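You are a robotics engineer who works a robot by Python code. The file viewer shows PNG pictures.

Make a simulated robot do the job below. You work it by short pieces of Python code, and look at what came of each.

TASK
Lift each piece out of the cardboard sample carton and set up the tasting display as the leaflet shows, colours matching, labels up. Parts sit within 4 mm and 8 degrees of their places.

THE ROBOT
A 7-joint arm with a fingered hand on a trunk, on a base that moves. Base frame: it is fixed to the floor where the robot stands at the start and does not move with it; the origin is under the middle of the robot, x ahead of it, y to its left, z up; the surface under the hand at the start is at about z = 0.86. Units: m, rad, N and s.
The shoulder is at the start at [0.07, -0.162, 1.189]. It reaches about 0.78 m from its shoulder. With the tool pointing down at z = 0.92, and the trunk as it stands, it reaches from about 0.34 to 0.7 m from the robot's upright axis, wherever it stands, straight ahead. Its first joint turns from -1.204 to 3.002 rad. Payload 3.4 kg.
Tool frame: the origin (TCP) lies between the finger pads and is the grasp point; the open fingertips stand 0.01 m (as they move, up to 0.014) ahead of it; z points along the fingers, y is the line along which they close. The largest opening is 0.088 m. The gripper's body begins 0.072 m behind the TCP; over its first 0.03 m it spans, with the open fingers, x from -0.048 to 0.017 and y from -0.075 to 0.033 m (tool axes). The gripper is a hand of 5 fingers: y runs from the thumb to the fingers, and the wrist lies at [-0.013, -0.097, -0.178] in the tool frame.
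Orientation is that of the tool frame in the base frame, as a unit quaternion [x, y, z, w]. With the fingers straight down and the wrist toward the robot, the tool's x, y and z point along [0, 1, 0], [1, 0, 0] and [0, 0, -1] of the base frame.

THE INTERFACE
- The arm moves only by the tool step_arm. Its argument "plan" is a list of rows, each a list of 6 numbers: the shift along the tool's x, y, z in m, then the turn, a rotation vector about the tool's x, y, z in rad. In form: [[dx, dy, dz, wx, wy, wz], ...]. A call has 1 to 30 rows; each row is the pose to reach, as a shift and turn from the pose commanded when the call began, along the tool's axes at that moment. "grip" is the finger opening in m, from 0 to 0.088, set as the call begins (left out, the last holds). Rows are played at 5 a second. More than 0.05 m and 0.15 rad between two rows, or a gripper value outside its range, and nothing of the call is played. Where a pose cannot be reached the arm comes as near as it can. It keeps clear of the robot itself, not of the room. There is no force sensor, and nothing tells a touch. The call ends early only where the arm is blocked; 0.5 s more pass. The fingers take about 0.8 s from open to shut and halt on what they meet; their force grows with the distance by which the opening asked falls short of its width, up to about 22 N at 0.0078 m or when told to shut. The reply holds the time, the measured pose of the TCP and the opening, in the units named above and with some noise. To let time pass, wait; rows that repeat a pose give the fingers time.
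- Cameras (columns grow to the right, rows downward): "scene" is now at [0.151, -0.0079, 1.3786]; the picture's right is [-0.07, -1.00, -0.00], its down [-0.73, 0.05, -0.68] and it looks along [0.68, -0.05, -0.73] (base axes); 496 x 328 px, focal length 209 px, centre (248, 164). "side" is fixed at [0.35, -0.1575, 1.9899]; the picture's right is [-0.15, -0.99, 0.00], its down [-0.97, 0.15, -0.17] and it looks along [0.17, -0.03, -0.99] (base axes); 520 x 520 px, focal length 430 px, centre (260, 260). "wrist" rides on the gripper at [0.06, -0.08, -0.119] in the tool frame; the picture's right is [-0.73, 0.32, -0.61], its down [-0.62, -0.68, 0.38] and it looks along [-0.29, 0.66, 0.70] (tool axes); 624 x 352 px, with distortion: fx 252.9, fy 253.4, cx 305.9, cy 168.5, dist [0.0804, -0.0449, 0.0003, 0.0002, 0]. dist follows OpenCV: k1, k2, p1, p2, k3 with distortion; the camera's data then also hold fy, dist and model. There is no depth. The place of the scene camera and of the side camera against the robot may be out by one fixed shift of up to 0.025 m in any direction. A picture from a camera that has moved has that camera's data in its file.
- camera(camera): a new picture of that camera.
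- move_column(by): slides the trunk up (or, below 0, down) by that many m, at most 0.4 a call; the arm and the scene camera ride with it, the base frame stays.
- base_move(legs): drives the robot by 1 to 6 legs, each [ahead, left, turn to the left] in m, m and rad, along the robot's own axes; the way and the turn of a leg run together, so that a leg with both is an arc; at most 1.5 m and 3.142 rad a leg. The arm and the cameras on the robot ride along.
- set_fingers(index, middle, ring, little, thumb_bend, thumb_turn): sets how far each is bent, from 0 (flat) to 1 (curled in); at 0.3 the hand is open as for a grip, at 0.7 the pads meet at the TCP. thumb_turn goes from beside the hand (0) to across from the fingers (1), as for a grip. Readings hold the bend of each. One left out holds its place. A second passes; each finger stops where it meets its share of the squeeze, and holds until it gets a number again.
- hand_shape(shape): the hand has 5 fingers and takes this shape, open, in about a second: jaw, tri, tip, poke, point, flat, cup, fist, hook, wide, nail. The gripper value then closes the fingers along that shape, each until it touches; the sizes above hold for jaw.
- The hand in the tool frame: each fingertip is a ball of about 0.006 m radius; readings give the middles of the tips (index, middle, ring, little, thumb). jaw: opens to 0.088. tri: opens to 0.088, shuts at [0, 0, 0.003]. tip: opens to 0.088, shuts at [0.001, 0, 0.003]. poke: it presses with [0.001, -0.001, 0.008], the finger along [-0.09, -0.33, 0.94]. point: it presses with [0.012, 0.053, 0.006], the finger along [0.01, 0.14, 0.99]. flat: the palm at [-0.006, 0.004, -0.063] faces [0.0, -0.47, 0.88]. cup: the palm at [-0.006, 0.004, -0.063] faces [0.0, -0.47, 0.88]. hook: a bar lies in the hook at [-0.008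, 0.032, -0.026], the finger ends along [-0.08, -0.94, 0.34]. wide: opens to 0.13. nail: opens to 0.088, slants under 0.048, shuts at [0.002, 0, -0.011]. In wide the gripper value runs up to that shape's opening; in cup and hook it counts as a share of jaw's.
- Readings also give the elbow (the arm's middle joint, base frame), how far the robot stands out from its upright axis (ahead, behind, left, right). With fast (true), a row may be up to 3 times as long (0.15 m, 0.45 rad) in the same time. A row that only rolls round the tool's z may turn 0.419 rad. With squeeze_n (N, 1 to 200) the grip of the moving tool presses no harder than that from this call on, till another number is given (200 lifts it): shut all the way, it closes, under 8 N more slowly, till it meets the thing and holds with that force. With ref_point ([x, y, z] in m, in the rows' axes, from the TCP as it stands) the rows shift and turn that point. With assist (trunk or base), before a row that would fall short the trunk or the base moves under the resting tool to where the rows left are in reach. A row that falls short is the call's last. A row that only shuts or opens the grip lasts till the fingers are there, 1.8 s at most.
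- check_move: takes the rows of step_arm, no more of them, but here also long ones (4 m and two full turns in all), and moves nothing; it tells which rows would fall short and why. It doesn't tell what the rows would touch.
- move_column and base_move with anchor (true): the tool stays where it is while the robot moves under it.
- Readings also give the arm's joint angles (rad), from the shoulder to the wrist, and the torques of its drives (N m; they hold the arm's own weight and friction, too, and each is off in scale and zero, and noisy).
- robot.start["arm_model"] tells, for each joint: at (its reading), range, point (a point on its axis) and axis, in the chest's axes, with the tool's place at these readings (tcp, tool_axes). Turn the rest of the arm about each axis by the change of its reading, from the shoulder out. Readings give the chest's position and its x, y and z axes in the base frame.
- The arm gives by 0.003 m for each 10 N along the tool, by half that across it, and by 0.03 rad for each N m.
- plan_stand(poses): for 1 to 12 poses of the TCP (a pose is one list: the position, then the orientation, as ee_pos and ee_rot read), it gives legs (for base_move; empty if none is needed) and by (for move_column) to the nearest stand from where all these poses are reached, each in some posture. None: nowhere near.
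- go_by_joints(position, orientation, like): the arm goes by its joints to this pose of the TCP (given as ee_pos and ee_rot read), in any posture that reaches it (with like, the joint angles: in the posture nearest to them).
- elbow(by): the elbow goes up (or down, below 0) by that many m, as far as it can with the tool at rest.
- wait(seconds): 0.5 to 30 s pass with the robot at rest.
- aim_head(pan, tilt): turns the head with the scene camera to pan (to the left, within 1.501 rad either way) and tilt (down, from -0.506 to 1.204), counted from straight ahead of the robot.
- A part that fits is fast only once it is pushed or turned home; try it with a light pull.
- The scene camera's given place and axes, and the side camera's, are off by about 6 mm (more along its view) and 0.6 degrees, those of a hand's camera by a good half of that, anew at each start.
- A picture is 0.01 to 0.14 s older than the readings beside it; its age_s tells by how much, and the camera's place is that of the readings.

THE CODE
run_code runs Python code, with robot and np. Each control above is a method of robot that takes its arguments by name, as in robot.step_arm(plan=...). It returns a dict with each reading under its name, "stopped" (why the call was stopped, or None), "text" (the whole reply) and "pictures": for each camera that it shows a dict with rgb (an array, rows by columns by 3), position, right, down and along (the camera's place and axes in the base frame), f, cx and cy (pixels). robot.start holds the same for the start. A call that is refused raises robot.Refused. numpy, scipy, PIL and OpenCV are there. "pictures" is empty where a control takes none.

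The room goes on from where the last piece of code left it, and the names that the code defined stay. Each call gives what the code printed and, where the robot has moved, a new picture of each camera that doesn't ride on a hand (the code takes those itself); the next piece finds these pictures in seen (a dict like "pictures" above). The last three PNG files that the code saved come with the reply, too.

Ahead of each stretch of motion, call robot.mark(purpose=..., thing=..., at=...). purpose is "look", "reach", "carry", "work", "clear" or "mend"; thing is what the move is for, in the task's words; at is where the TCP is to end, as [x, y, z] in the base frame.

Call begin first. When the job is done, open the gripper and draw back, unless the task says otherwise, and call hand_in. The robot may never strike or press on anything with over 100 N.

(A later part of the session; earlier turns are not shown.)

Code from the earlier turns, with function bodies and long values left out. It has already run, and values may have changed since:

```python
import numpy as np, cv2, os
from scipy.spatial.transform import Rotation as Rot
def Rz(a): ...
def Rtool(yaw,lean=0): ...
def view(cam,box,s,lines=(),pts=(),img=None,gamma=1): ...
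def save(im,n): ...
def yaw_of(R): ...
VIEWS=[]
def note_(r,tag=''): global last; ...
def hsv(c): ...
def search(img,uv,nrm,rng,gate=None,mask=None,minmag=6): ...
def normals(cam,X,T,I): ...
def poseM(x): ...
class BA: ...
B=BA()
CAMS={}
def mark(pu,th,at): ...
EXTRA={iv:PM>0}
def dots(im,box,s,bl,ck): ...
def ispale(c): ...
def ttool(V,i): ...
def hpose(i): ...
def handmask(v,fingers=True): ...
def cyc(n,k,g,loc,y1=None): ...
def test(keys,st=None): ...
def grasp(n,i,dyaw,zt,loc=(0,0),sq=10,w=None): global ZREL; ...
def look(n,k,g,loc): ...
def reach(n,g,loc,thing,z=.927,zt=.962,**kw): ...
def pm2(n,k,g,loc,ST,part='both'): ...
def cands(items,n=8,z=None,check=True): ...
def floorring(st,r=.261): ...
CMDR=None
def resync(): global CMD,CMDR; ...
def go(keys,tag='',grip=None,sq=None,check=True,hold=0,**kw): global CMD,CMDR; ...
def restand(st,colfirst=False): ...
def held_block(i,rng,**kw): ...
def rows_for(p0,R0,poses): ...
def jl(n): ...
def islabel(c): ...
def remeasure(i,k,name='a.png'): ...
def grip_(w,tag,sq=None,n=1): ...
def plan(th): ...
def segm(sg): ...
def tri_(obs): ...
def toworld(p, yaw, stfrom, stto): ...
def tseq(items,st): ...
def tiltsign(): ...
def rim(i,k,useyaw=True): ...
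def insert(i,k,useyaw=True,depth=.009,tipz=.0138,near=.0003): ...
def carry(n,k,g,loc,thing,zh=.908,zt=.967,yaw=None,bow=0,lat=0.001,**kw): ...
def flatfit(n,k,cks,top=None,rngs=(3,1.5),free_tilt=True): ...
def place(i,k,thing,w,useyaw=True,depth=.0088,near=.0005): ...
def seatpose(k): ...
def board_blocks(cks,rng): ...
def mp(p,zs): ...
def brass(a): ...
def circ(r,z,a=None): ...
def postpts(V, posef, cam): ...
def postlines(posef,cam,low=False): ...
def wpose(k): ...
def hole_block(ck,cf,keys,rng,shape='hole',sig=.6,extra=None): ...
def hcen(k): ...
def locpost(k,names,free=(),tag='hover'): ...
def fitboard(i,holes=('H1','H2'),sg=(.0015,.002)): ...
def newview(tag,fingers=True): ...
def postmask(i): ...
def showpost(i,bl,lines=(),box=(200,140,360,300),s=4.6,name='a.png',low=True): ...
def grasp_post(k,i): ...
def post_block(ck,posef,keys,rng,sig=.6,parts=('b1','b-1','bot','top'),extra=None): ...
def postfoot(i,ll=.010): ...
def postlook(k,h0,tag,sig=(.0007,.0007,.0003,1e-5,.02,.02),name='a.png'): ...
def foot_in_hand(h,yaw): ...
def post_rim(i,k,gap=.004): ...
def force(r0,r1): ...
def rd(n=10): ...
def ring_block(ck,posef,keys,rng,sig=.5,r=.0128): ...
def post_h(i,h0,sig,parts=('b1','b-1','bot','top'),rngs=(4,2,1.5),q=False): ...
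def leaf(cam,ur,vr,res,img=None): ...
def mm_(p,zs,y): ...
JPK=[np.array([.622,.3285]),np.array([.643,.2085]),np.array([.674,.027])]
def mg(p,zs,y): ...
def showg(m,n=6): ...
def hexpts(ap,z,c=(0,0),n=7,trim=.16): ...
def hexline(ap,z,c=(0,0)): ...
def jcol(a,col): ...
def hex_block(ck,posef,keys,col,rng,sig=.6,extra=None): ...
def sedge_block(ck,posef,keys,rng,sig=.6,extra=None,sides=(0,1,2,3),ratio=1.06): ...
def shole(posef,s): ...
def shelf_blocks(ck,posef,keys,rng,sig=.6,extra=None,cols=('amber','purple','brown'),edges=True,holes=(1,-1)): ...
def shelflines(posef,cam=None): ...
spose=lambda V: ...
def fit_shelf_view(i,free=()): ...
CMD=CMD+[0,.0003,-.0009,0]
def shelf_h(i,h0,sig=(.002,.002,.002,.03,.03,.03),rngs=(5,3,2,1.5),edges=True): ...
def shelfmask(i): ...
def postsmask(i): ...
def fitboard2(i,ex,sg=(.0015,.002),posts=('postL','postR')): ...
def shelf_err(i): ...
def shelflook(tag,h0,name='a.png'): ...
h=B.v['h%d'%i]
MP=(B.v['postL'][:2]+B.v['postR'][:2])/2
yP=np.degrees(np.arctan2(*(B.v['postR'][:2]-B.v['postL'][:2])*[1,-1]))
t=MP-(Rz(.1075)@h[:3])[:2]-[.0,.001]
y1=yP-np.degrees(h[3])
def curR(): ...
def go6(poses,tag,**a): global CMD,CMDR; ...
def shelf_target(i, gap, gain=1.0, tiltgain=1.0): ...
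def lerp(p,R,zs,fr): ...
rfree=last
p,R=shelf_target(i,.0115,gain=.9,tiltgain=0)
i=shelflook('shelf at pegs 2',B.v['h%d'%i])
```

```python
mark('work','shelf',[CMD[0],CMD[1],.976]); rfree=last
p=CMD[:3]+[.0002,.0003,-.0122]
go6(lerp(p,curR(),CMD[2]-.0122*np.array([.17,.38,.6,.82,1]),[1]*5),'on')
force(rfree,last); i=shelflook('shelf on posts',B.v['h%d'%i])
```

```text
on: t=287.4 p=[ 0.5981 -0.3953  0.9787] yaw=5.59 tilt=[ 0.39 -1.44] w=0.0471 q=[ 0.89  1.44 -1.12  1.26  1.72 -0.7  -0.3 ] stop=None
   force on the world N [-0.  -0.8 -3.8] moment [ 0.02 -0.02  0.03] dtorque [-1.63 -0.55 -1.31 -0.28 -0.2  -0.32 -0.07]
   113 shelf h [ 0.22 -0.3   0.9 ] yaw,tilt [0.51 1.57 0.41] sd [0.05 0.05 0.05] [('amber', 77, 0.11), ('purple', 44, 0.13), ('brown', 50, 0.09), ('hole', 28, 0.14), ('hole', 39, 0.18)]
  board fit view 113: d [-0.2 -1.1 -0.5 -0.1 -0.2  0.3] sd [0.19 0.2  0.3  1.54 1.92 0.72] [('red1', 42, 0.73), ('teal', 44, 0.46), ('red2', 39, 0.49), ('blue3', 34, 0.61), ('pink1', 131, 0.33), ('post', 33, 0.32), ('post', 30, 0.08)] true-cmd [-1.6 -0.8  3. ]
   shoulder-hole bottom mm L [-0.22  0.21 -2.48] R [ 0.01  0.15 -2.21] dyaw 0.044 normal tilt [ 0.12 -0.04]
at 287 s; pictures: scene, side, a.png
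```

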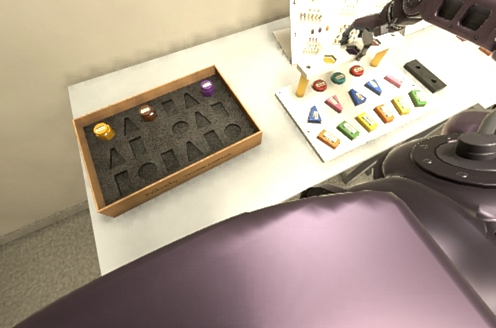

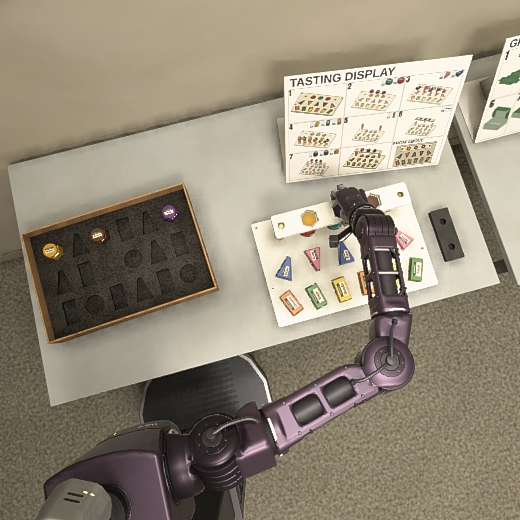

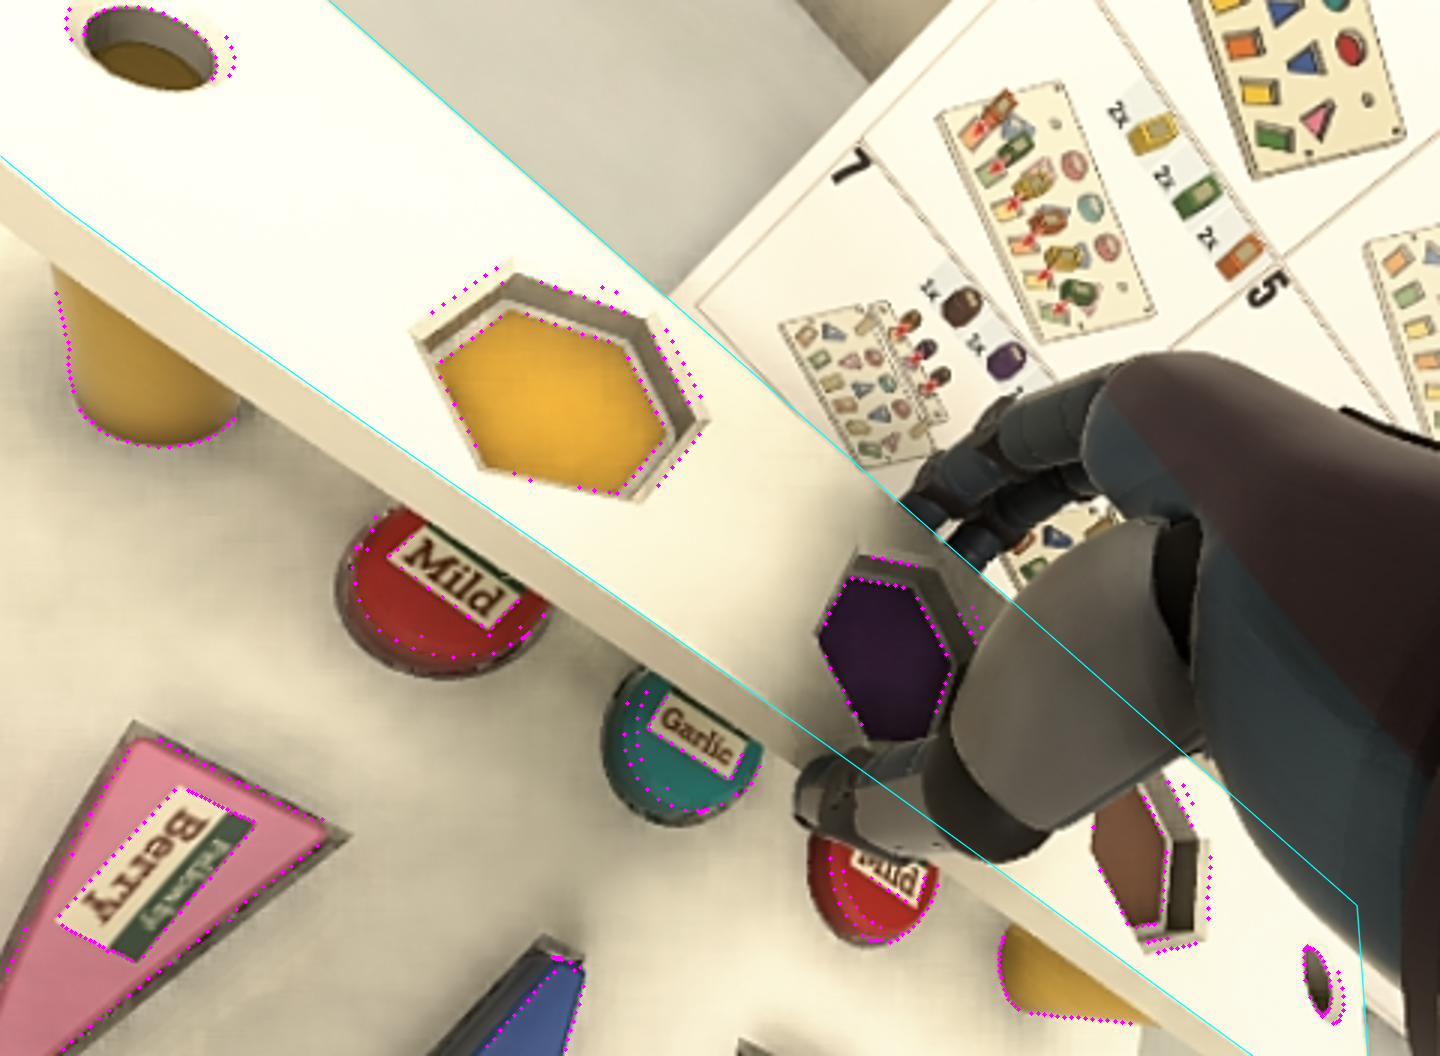

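```python
c=CAMS[113][0](B.v); p,R=hpose(113)(B.v); hv=B.v['sshape'][3]
L_=[((circ(.0068,-d)+[0,hv,0])@R.T+p,col) for d,col in ((.0022,(255,0,0)),(.004,(255,255,0)),(.006,(0,255,0)),(.008,(0,255,255)),(.010,(255,0,255)))]
box=(15,0,90,45); a=np.concatenate([view(c,box,10),view(c,box,10,L_)],1)
L_=[((circ(.00735,-d)+[0,hv,0])@hpose(111)(B.v)[1].T+hpose(111)(B.v)[0],col) for d,col in ((.0022,(255,0,0)),(.012,(0,255,0)),(.014,(255,0,255)))]; c=CAMS[111][0](B.v)
b=np.concatenate([view(c,box,10),view(c,box,10,L_)],1); save(np.concatenate([a,b],0),'a.png')
ims=[]
for k,nm,box in ((109,'postL',(240,275,300,340)),(81,'post2',(255,200,315,265)),(97,'post1',(252,195,312,260))):
    c=CAMS[k][0](B.v); P_=B.v[nm][:3]
    ims.append(np.concatenate([view(c,box,8),view(c,box,8,[(circ(.014,0)+P_,(255,0,0)),(circ(.007,0)+P_,(255,0,0)),(circ(.0056,.008)+P_,(0,255,0)),(circ(.0056,.010)+P_,(0,255,255))])],0))
save(np.concatenate(ims,1),'b.png')
```

```text
at 287 s; pictures: a.png, b.png
```

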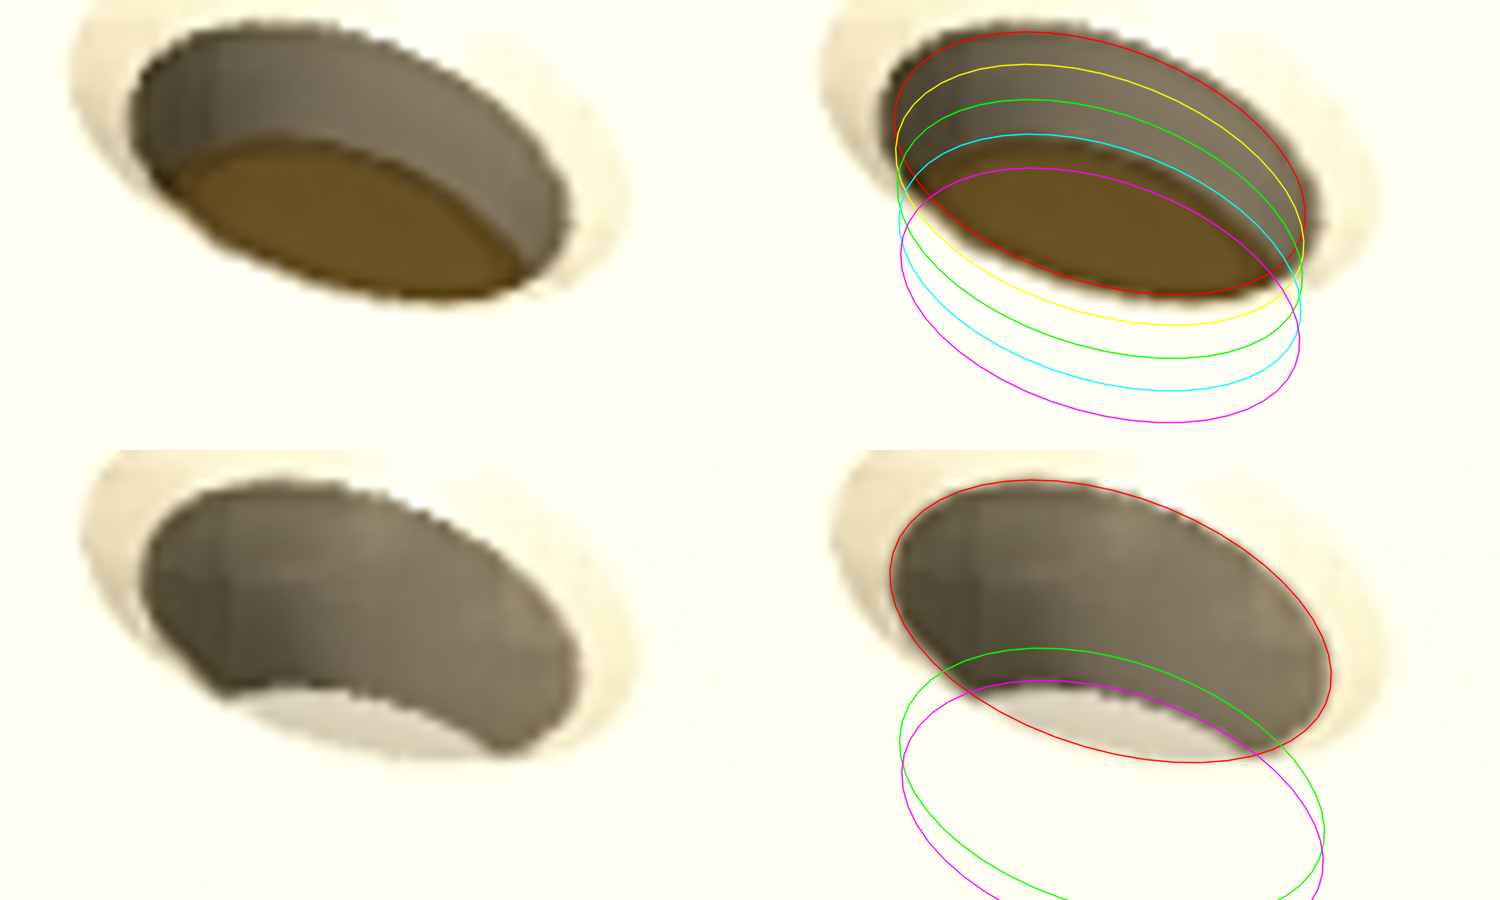

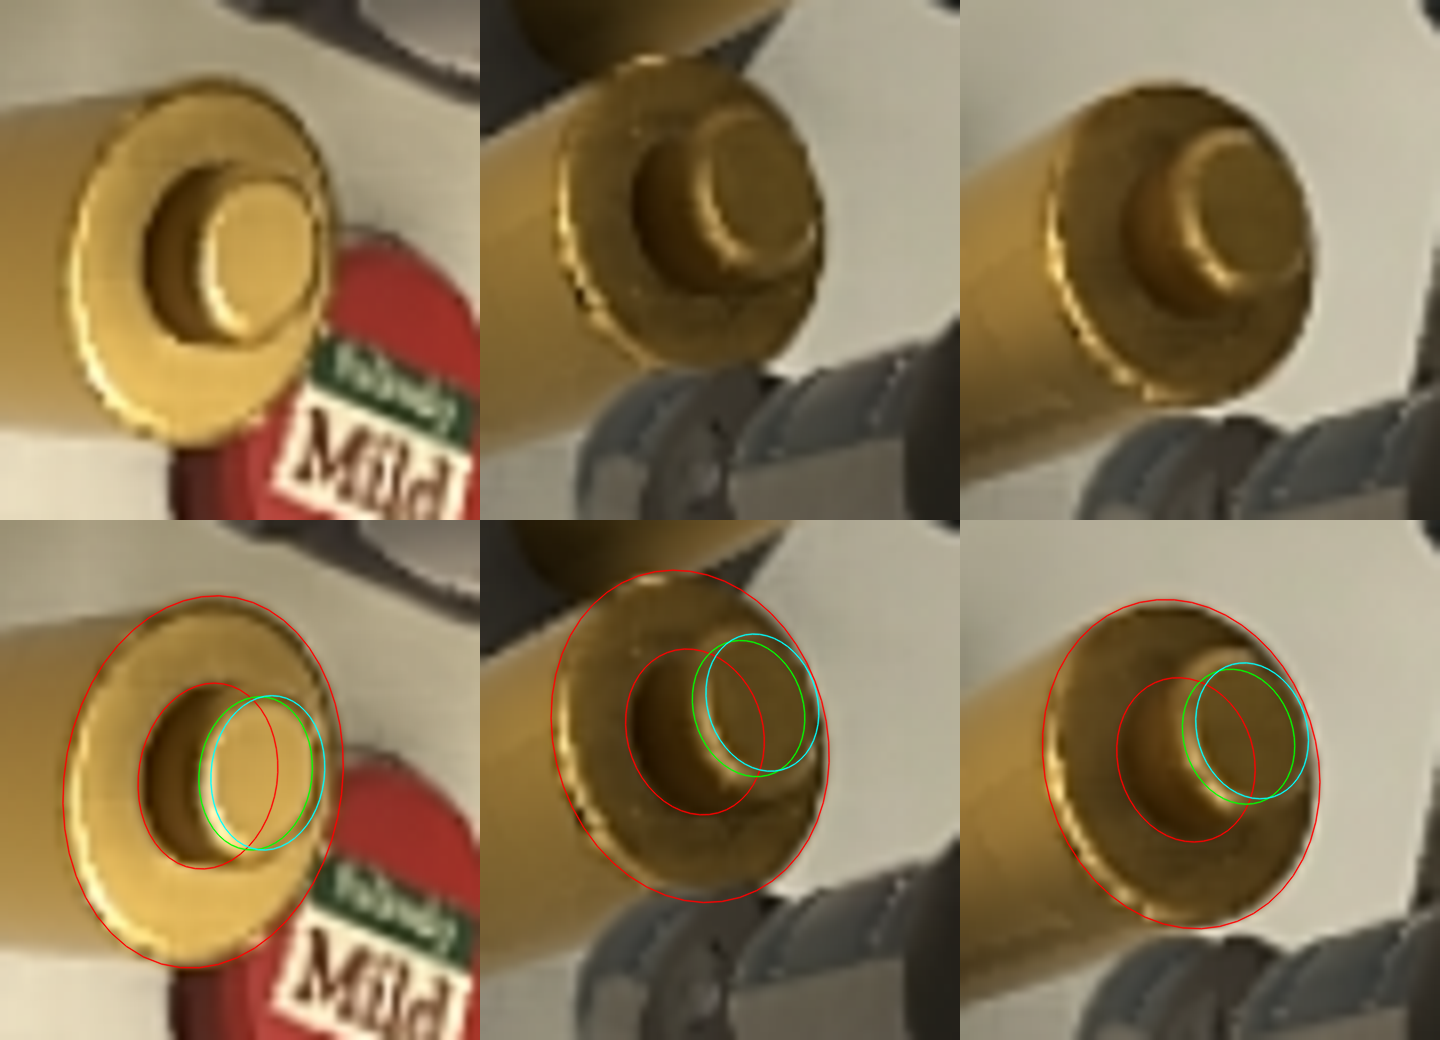

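```python
p=CMD[:3]+[0,0,-.007]
go6(lerp(p,curR(),CMD[2]-.007*np.array([.33,.67,1]),[1]*3),'press',squeeze_n=22)
force(rfree,last); i=shelflook('shelf pressed',B.v['h%d'%i])
def pegdepth(i,name='b.png'):
    c=CAMS[i][0](B.v); p,R=hpose(i)(B.v); hv=B.v['sshape'][3]
    L_=[((circ(.0068,-d)+[0,hv,0])@R.T+p,col) for d,col in ((.004,(255,255,0)),(.006,(0,255,0)),(.008,(0,255,255)),(.010,(255,0,255)))]
    u=np.round(c.proj(p+R@[0,hv,-.004])).astype(int); box=(u[0]-37,max(u[1]-22,0),u[0]+38,max(u[1]-22,0)+45); save(np.concatenate([view(c,box,10),view(c,box,10,L_)],1),name)
pegdepth(i)
```

```text
press: t=288.3 p=[ 0.5986 -0.3954  0.9773] yaw=5.69 tilt=[ 0.89 -1.58] w=0.0452 q=[ 0.88  1.44 -1.12  1.26  1.72 -0.68 -0.3 ] stop=None
   force on the world N [  1.1  -0.9 -13.2] moment [0.03 0.32 0.03] dtorque [-5.   -3.31 -4.8  -0.42 -0.47 -1.34 -0.1 ]
   114 shelf h [ 0.22 -0.79  2.09] yaw,tilt [0.53 1.67 0.59] sd [0.05 0.05 0.06] [('amber', 80, 0.1), ('purple', 41, 0.14), ('brown', 56, 0.13), ('hole', 23, 0.19), ('hole', 41, 0.15)]
  board fit view 114: d [-0.4 -0.2 -0.4  0.4 -0.1  0. ] sd [0.19 0.19 0.29 1.5  1.92 0.7 ] [('red1', 39, 0.45), ('teal', 46, 0.41), ('red2', 41, 0.61), ('blue3', 33, 0.63), ('pink1', 129, 0.21), ('post', 34, 0.27), ('post', 32, 0.13)] true-cmd [-1.8 -0.4  8.7]
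   shoulder-hole bottom mm L [ 0.01  0.33 -2.45] R [ 0.1   0.25 -2.09] dyaw 0.014 normal tilt [-0.12 -0.08]
at 288 s; pictures: scene, side, a.png, b.png
```

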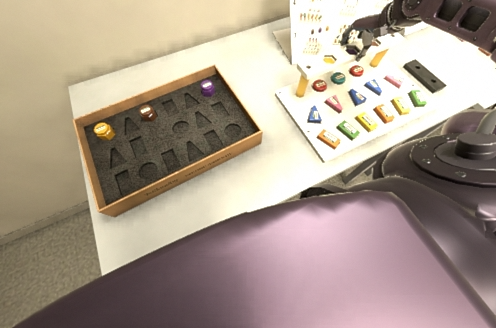

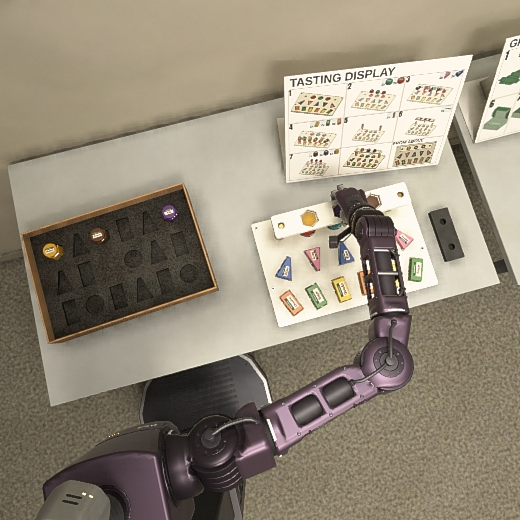

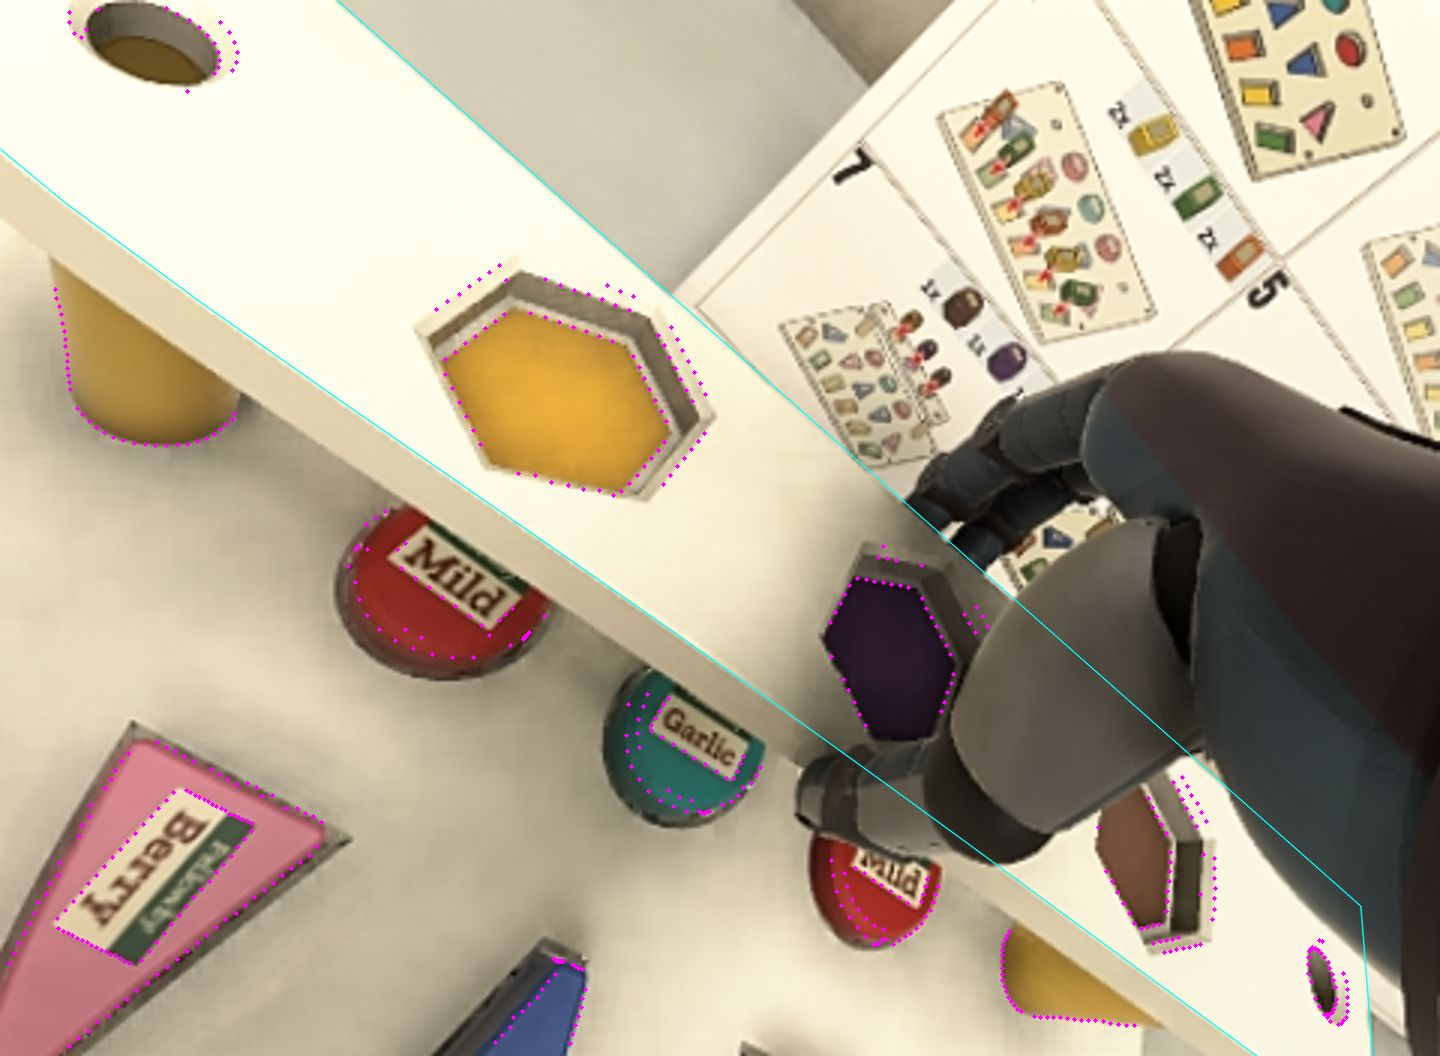

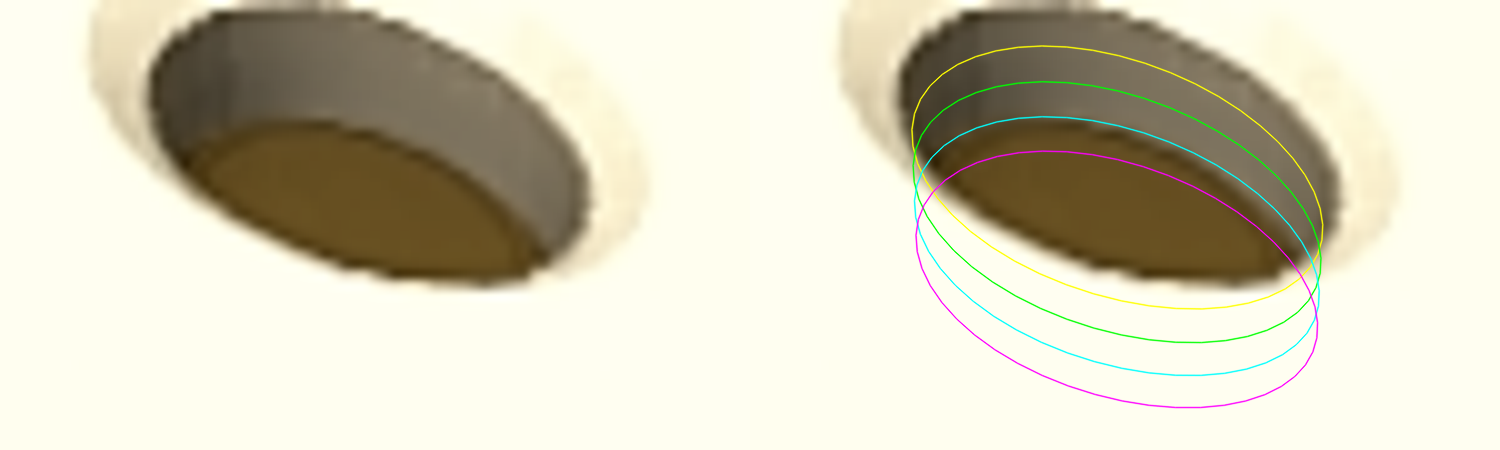

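```python
ims=[]
for k,box in ((114,(10,70,100,150)),(114,(125,155,215,235)),(109,(0,60,90,140))):
    c=CAMS[k][0](B.v); p,R=hpose(k)(B.v); W=B.v['sshape'][1]
    L_=[(np.stack([np.full(60,-W),np.linspace(-.15,.155,60),np.full(60,-d)],1)@R.T+p,col) for d,col in ((0,(255,0,0)),(.014,(0,255,0)),(.016,(0,255,255)),(.018,(255,0,255)))]
    ims.append(np.concatenate([view(c,box,5.5),view(c,box,5.5,L_)],0))
save(np.concatenate(ims,1),'a.png')
k=114; c=CAMS[k][0](B.v); p,R=hpose(k)(B.v)
for k in (109,110,111,113,114):
    c=CAMS[k][0](B.v); p,R=hpose(k)(B.v); out=[]
    vs=np.linspace(-.14,.15,150)
    def ed(d):
        X=np.stack([np.full(len(vs),-W),vs,np.full(len(vs),-d)],1)@R.T+p; return X
    X=ed(.0155); uv,nr=normals(c,X,np.tile(R[:,1],(len(vs),1)),ed(.012)); ob,ok=search(CAMS[k][2],uv,nr,3,lambda a,b:(hsv(b)[...,1]>.45)&ispale(a),CAMS[k][3],minmag=12)
    sc=((uv-c.proj(ed(.0145)))*nr).sum(1); d=15.5+((ob-uv)*nr).sum(1)/sc
    X=ed(0); uv,nr=normals(c,X,np.tile(R[:,1],(len(vs),1)),ed(-.003)); ob,ok2=search(CAMS[k][2],uv,nr,2,lambda a,b:a.sum(-1)>1.08*b.sum(-1),CAMS[k][3],minmag=8); d0=((ob-uv)*nr).sum(1)/((c.proj(ed(.001))-uv)*nr).sum(1)
    print(k,ok.sum(),np.round(np.percentile(d[ok],[25,50,75]),2),'top edge',ok2.sum(),np.round(np.percentile(d0[ok2],[25,50,75]),2))
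```

```text
109 10 [15.18 15.24 15.25] top edge 108 [0.26 0.39 0.52]
110 57 [15.29 15.35 15.45] top edge 107 [0.45 0.58 0.69]
111 55 [15.26 15.37 15.48] top edge 106 [0.46 0.62 0.76]
113 62 [15.33 15.42 15.5 ] top edge 103 [0.6  0.74 0.82]
114 60 [15.22 15.35 15.51] top edge 104 [0.46 0.56 0.63]
at 288 s; pictures: a.png
```

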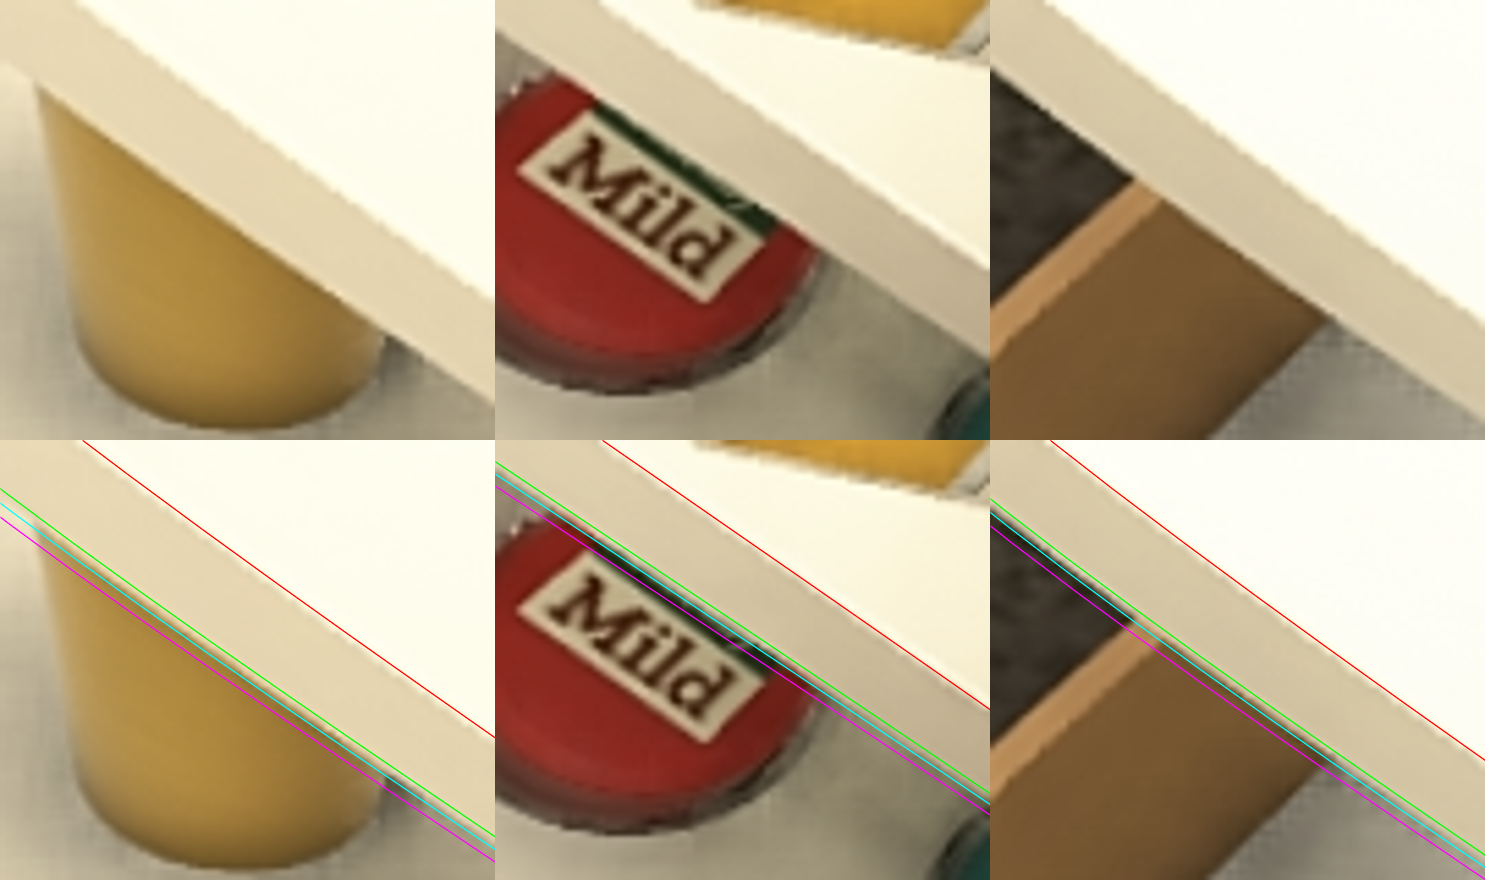

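```python
ims=[]
# holder: fit its outline as a box on the table
B.add('hold',[.517,-.6857,.8745,.1075,.060,.0225,.015],[.005,.005,.001,.02,.01,.005,.005])
def holdE(V):
    x,y,z,a,L,W,H=V['hold']; R=Rz(a); E=[]
    for n,t,hn,ht in (([1,0,0],[0,1,0],L,W),([-1,0,0],[0,1,0],L,W),([0,1,0],[1,0,0],W,L),([0,-1,0],[1,0,0],W,L)):
        n=R@n; t=R@t; E.append((np.array([x,y,z])+n*hn+np.linspace(-.85,.85,20)[:,None]*t*ht,n,t))
    return E,H
def hold_block(ck,rng):
    camf,cks,img,mask=CAMS[ck]
    def model(V):
        cam=camf(V); E,H=holdE(V); X=[];T=[];I=[]
        for P,n,t in E:
            near=(cam.pos-P[10])@n>0; P=P-[0,0,H*near]; X.append(P); T.append(np.tile(t,(20,1))); I.append(P-n*.003+[0,0,.003*near])
        return cam,np.concatenate(X),np.concatenate(T),np.concatenate(I)
    cam,X,T,I=model(B.v); uv,nr=normals(cam,X,T,I); ob,ok=search(img,uv,nr,rng,lambda a,b:(hsv(a)[...,2]<.45)&(hsv(a)[...,1]<.4)&(b.sum(-1)>1.35*a.sum(-1))&ispale(b)&(b.sum(-1)<690),mask)
    ob,nr=ob[ok],nr[ok]
    def f(V):
        cam,X,_,_=model(V); return ((cam.proj(X[ok])-ob)*nr).sum(1)
    f.ob=ob; f.ck=ck; return (f,['hold'],.6)
for rng in (8,5,3,1.5):
    bl=[hold_block(k,rng) for k in (37,81,82,83,97,98,'s6')]
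    for it in range(2): rr=B.step(bl,['hold'],c=max(1,rng/2))
print(np.round(B.v['hold']*1e3,2),np.round(B.sd['hold']*1e3,2),'table z',B.v['hold'][2]-B.v['hold'][6],[(len(r),round(float(np.median(np.abs(r))),2)) for r in rr])
E,H=holdE(B.v); L_=[P for P,_,_ in E]+[(P-[0,0,H],(0,255,0)) for P,_,_ in E]
save(np.concatenate([dots(view(CAMS[37][0](B.v),(325,5,425,110),7,L_),(325,5,425,110),7,bl,37),dots(view(CAMS[81][0](B.v),(160,160,300,307),5,L_),(160,160,300,307),5,bl,81)],1),'a.png')
```

```text
[ 516.71 -685.34  873.7   110.58   69.86   24.85   12.95] [0.09 0.08 0.21 1.54 0.1  0.08 0.42] table z 0.8607536047084947 [(50, 0.23), (54, 0.21), (52, 0.13), (53, 0.15), (43, 0.19), (39, 1.03), (75, 0.2)]
at 288 s; pictures: a.png
```

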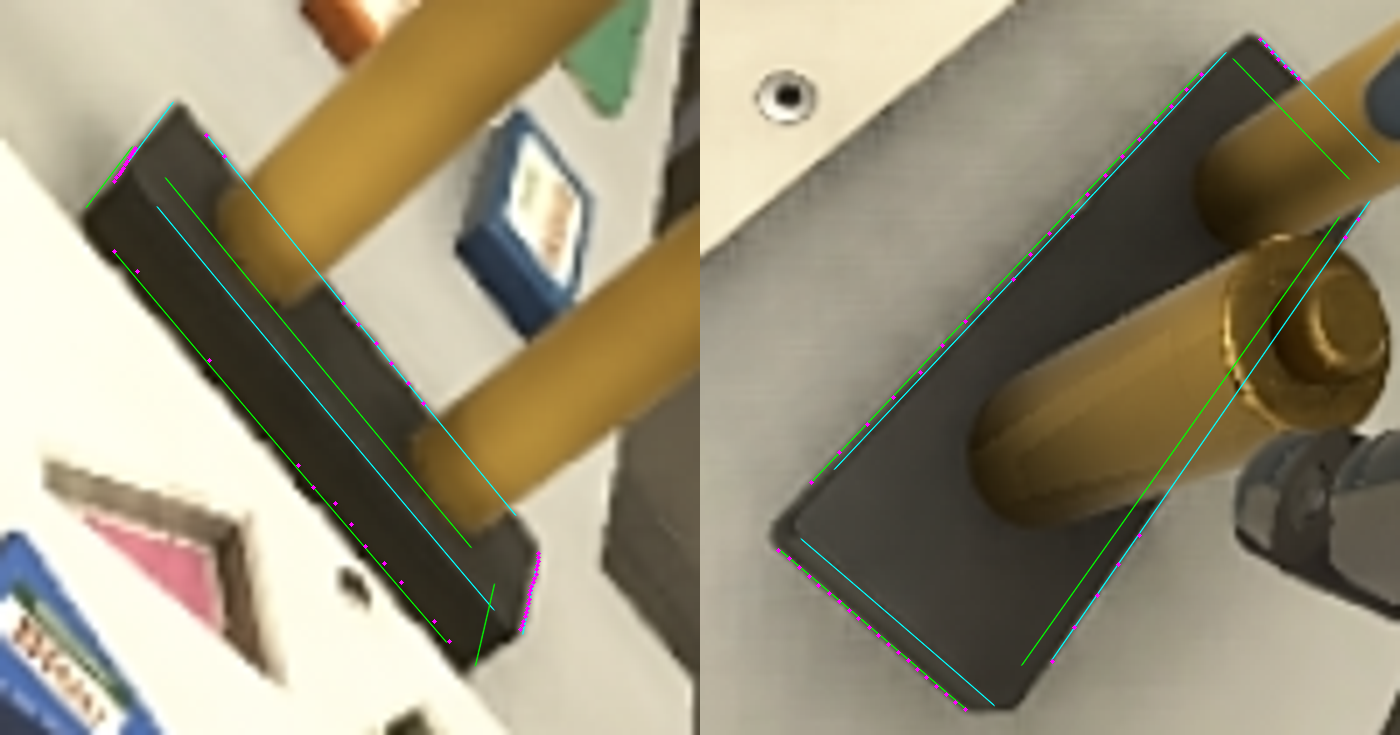

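```python
B.add('hold',[.5167,-.6853,.8742,.1105,.070,.025,.0155],[.002,.002,.001,.02,.0003,.0003,.005])
m37=np.zeros((352,624),np.uint8); cv2.fillPoly(m37,[np.array([(335,38),(343,36),(396,98),(388,106)])],1); sv=CAMS[37]; CAMS[37]=sv[:3]+(sv[3]|(m37>0),)
for rng in (3,2,1.5):
    bl=[hold_block(k,rng) for k in (37,81,82,83,97,'s6')]
    for it in range(2): rr=B.step(bl,['hold'],c=max(1,rng/2))
CAMS[37]=sv
print(np.round(B.v['hold']*1e3,2),np.round(B.sd['hold']*1e3,2),'table z',B.v['hold'][2]-B.v['hold'][6],[(len(r),round(float(np.median(np.abs(r))),2)) for r in rr])
# shelf on the table, views 104-107: lower edge against the table
ims=[]
for k,pf,box in ((105,spose,(0,80,100,170)),(106,spose,(0,40,100,130)),(104,spose,(105,55,165,109))):
    c=CAMS[k][0](B.v); p,R=pf(B.v)
    L_=[(np.stack([np.full(60,-W),np.linspace(-.15,.16,60),np.full(60,-d)],1)@R.T+p,col) for d,col in ((.014,(0,255,0)),(.016,(0,255,255)))]
    s=500/(box[2]-box[0]); ims.append(np.concatenate([view(c,box,s)[:449],view(c,box,s,L_)[:449]],0)[:,:499])
save(np.concatenate(ims,1),'a.png')
```

```text
[ 516.87 -685.53  873.75  108.51   69.59   24.77   14.68] [0.11 0.08 0.21 1.55 0.13 0.09 0.75] table z 0.859074003834522 [(37, 0.14), (53, 0.19), (51, 0.16), (52, 0.11), (44, 0.18), (74, 0.12)]
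at 288 s; pictures: a.png
```

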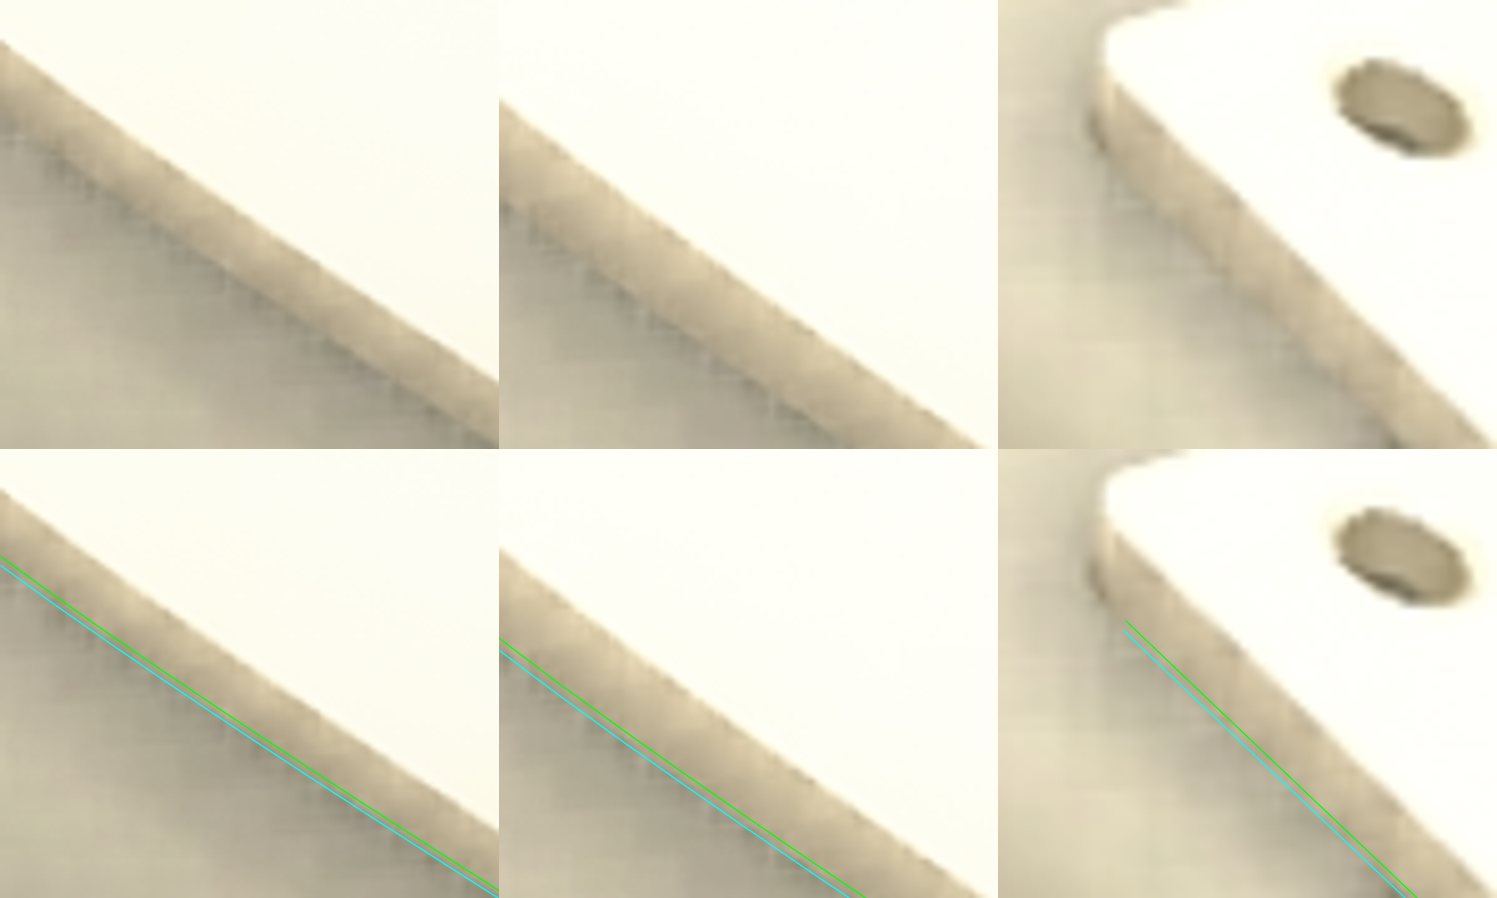

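```python
B.v['sshape'][2]=.015
mark('clear','shelf',[CMD[0],CMD[1],1.03])
go6(lerp(CMD[:3],curR(),CMD[2]+.0075*np.array([.5,1]),[1]*2),'ease'); force(rfree,last)
grip_(.068,'open')
i=shelflook('shelf released',B.v['h113']); pegdepth(i)
p,R=hpose(i)(B.v); print(np.round(p*1e3,2),np.degrees(Rot.from_matrix(R).as_rotvec()),MP)
```

```text
ease: t=288.9 p=[ 0.598  -0.3963  0.9788] yaw=5.68 tilt=[ 0.48 -1.52] w=0.0448 q=[ 0.88  1.44 -1.11  1.26  1.72 -0.7  -0.3 ] stop=None
   force on the world N [-1.  -0.3 -2.8] moment [-0.38  0.01 -0.36] dtorque [-1.55  0.41 -1.28 -0.41 -0.47 -0.32  0.06]
open: t=290.9 p=[ 0.6    -0.3964  0.9759] yaw=5.52 tilt=[ 0.4 -1.6] w=0.0693 q=[ 0.88  1.44 -1.11  1.26  1.71 -0.69 -0.3 ] stop=None
   tips [[7.9, 41.0, 3.3], [-8.0, 39.9, 3.9], [-0.5, -41.6, 3.4]] [0.39, 0.39, 0.95, 0.96, 0.38, 0.99]
   115 shelf h [-1.02 -0.09  3.58] yaw,tilt [0.48 1.56 0.15] sd [0.05 0.05 0.06] [('amber', 78, 0.13), ('purple', 53, 0.11), ('brown', 55, 0.1), ('hole', 18, 0.1), ('hole', 41, 0.12)]
  board fit view 115: d [-0.5  0.6  0.   0.8  0.   0.8] sd [0.19 0.19 0.31 1.53 1.93 0.72] [('red1', 40, 0.37), ('teal', 46, 0.46), ('red2', 12, 0.7), ('blue3', 33, 0.52), ('pink1', 122, 0.14), ('post', 32, 0.31), ('post', 30, 0.13)] true-cmd [-0.4 -1.1 -0.1]
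   shoulder-hole bottom mm L [-0.16  0.36 -2.47] R [ 0.12  0.3  -2.38] dyaw 0.052 normal tilt [-0.02 -0.02]
[ 598.13 -396.49  979.63] [ 0.0182 -0.016   6.1321] [ 0.5981 -0.3962]
at 291 s; pictures: scene, side, a.png, b.png
```

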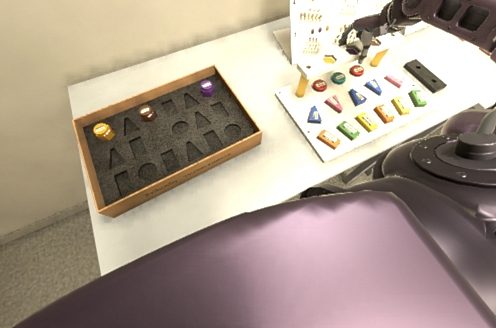

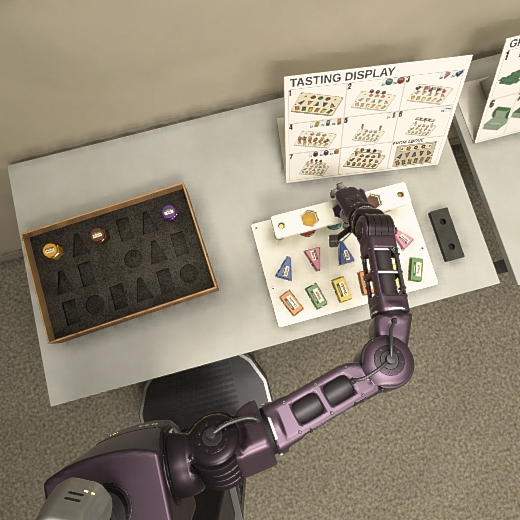

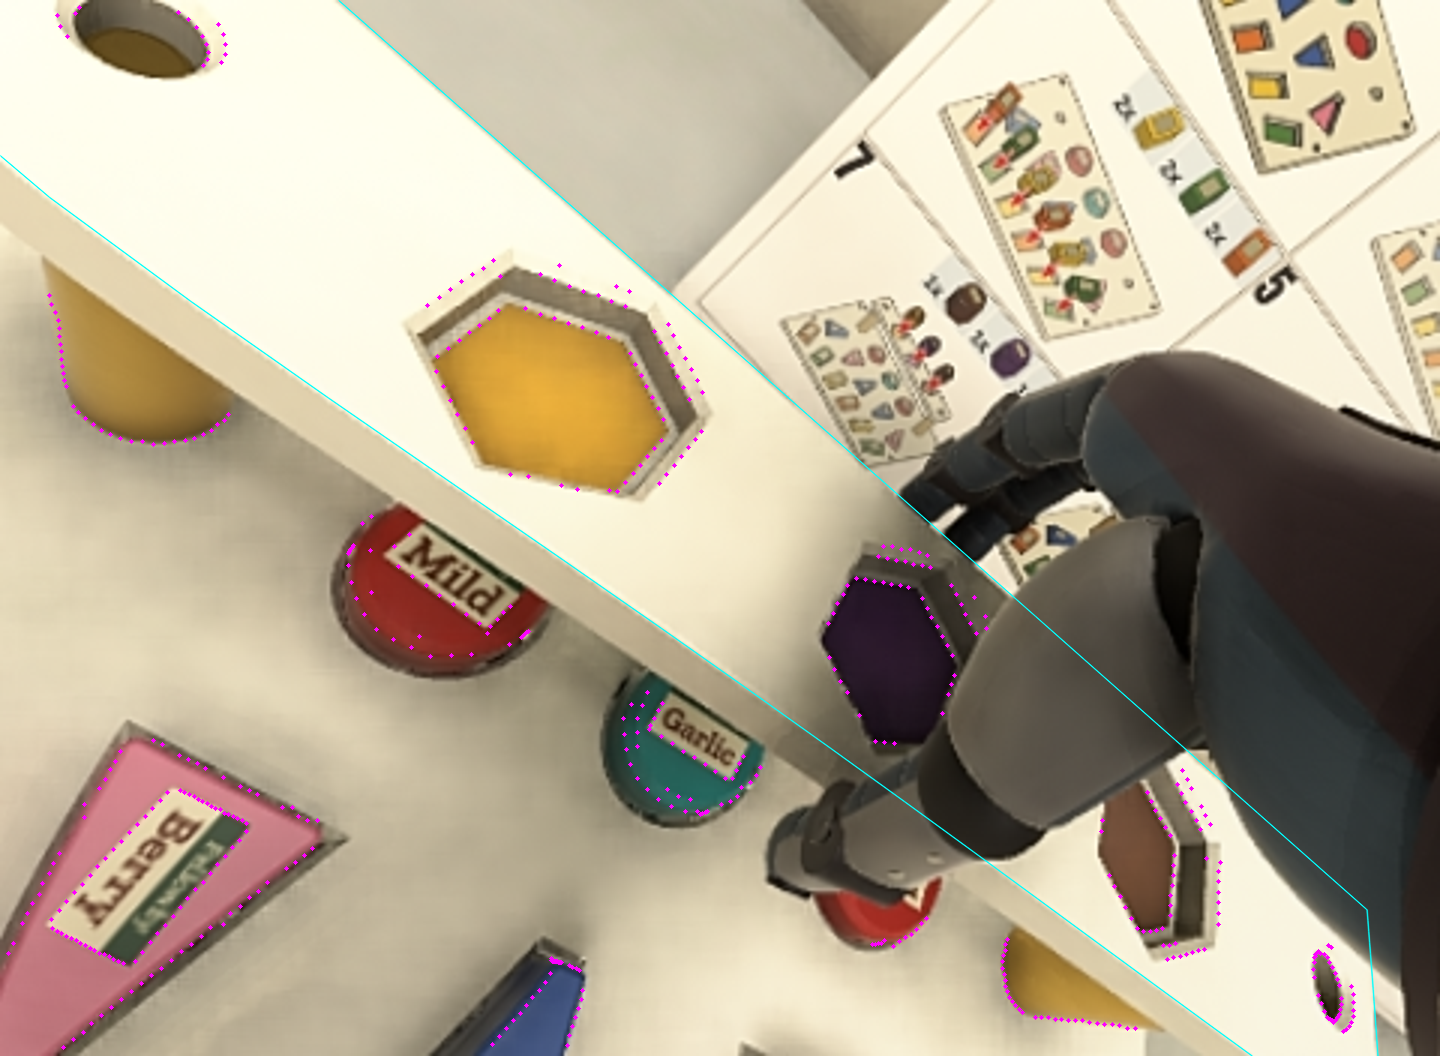

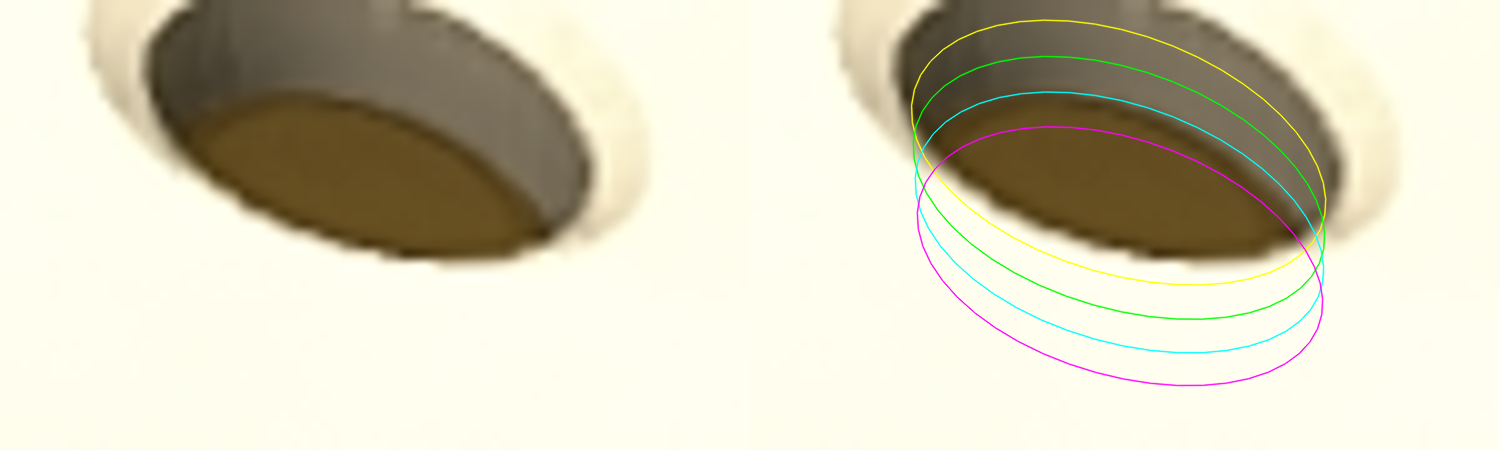

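```python
B.add('shelfP',[.5981,-.3964,.9796,np.radians(6.14),0,0],[.0003,.0003,.0003,.001,.0005,.0005]); sposeP=lambda V:poseM(V['shelfP'])
JN=['amber','brown','purple']; JV={}
for n,p in zip(JN,JPK):
    X=np.r_[p,.915]; sc=[]
    for k in CAMS:
        if isinstance(k,str): continue
        c=CAMS[k][0](B.v); q=(X-c.pos)@c.R
        if q[2]>.05 and abs(q[0]/q[2])<1.2 and abs(q[1]/q[2])<.68:
            uv=c.proj(X); m=CAMS[k][3]; rr_=int(253*.02/q[2])
            if rr_<uv[0]<624-rr_ and rr_<uv[1]<352-rr_ and (m is None or m[int(uv[1])-rr_:int(uv[1])+rr_,int(uv[0])-rr_:int(uv[0])+rr_].mean()<.35): sc.append((round(float(np.linalg.norm(q)),3),k))
    JV[n]=sorted(sc); print(n,JV[n][:14])
def crop_at(k,X,r=.035,px=360,lines=(),bl=()):
    c=CAMS[k][0](B.v); q=(X-c.pos)@c.R; h=int(c.f*r/q[2]) if hasattr(c,'f') else int(253*r/q[2]); u=np.round(c.proj(X)).astype(int); box=(u[0]-h,u[1]-h,u[0]+h,u[1]+h); s=px/(2*h)
    im=dots(view(c,box,s,lines,gamma=.75),box,s,bl,k); return cv2.resize(im,(px,px))
save(np.concatenate([np.concatenate([crop_at(k,np.r_[p,.91]) for _,k in JV[n][:8:2]],1) for n,p in zip(JN,JPK)],0),'a.png')
```

```text
amber [(0.2, 30), (0.214, 29), (0.296, 52), (0.298, 10), (0.308, 51), (0.351, 42), (0.359, 41), (0.374, 25), (0.381, 24), (0.43, 76), (0.436, 75), (0.581, 0), (0.625, 1), (0.845, 53)]
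brown [(0.241, 42), (0.254, 41), (0.338, 14), (0.585, 0), (0.622, 1), (0.735, 20), (0.735, 22), (0.735, 23), (0.737, 21), (0.741, 53), (0.742, 55), (0.742, 56), (0.744, 54), (0.797, 61)]
purple [(0.392, 94), (0.392, 96), (0.394, 86), (0.394, 87), (0.394, 88), (0.394, 91), (0.394, 95), (0.395, 92), (0.396, 93), (0.399, 85), (0.4, 90), (0.404, 89), (0.406, 84), (0.437, 27)]
at 291 s; pictures: a.png
```

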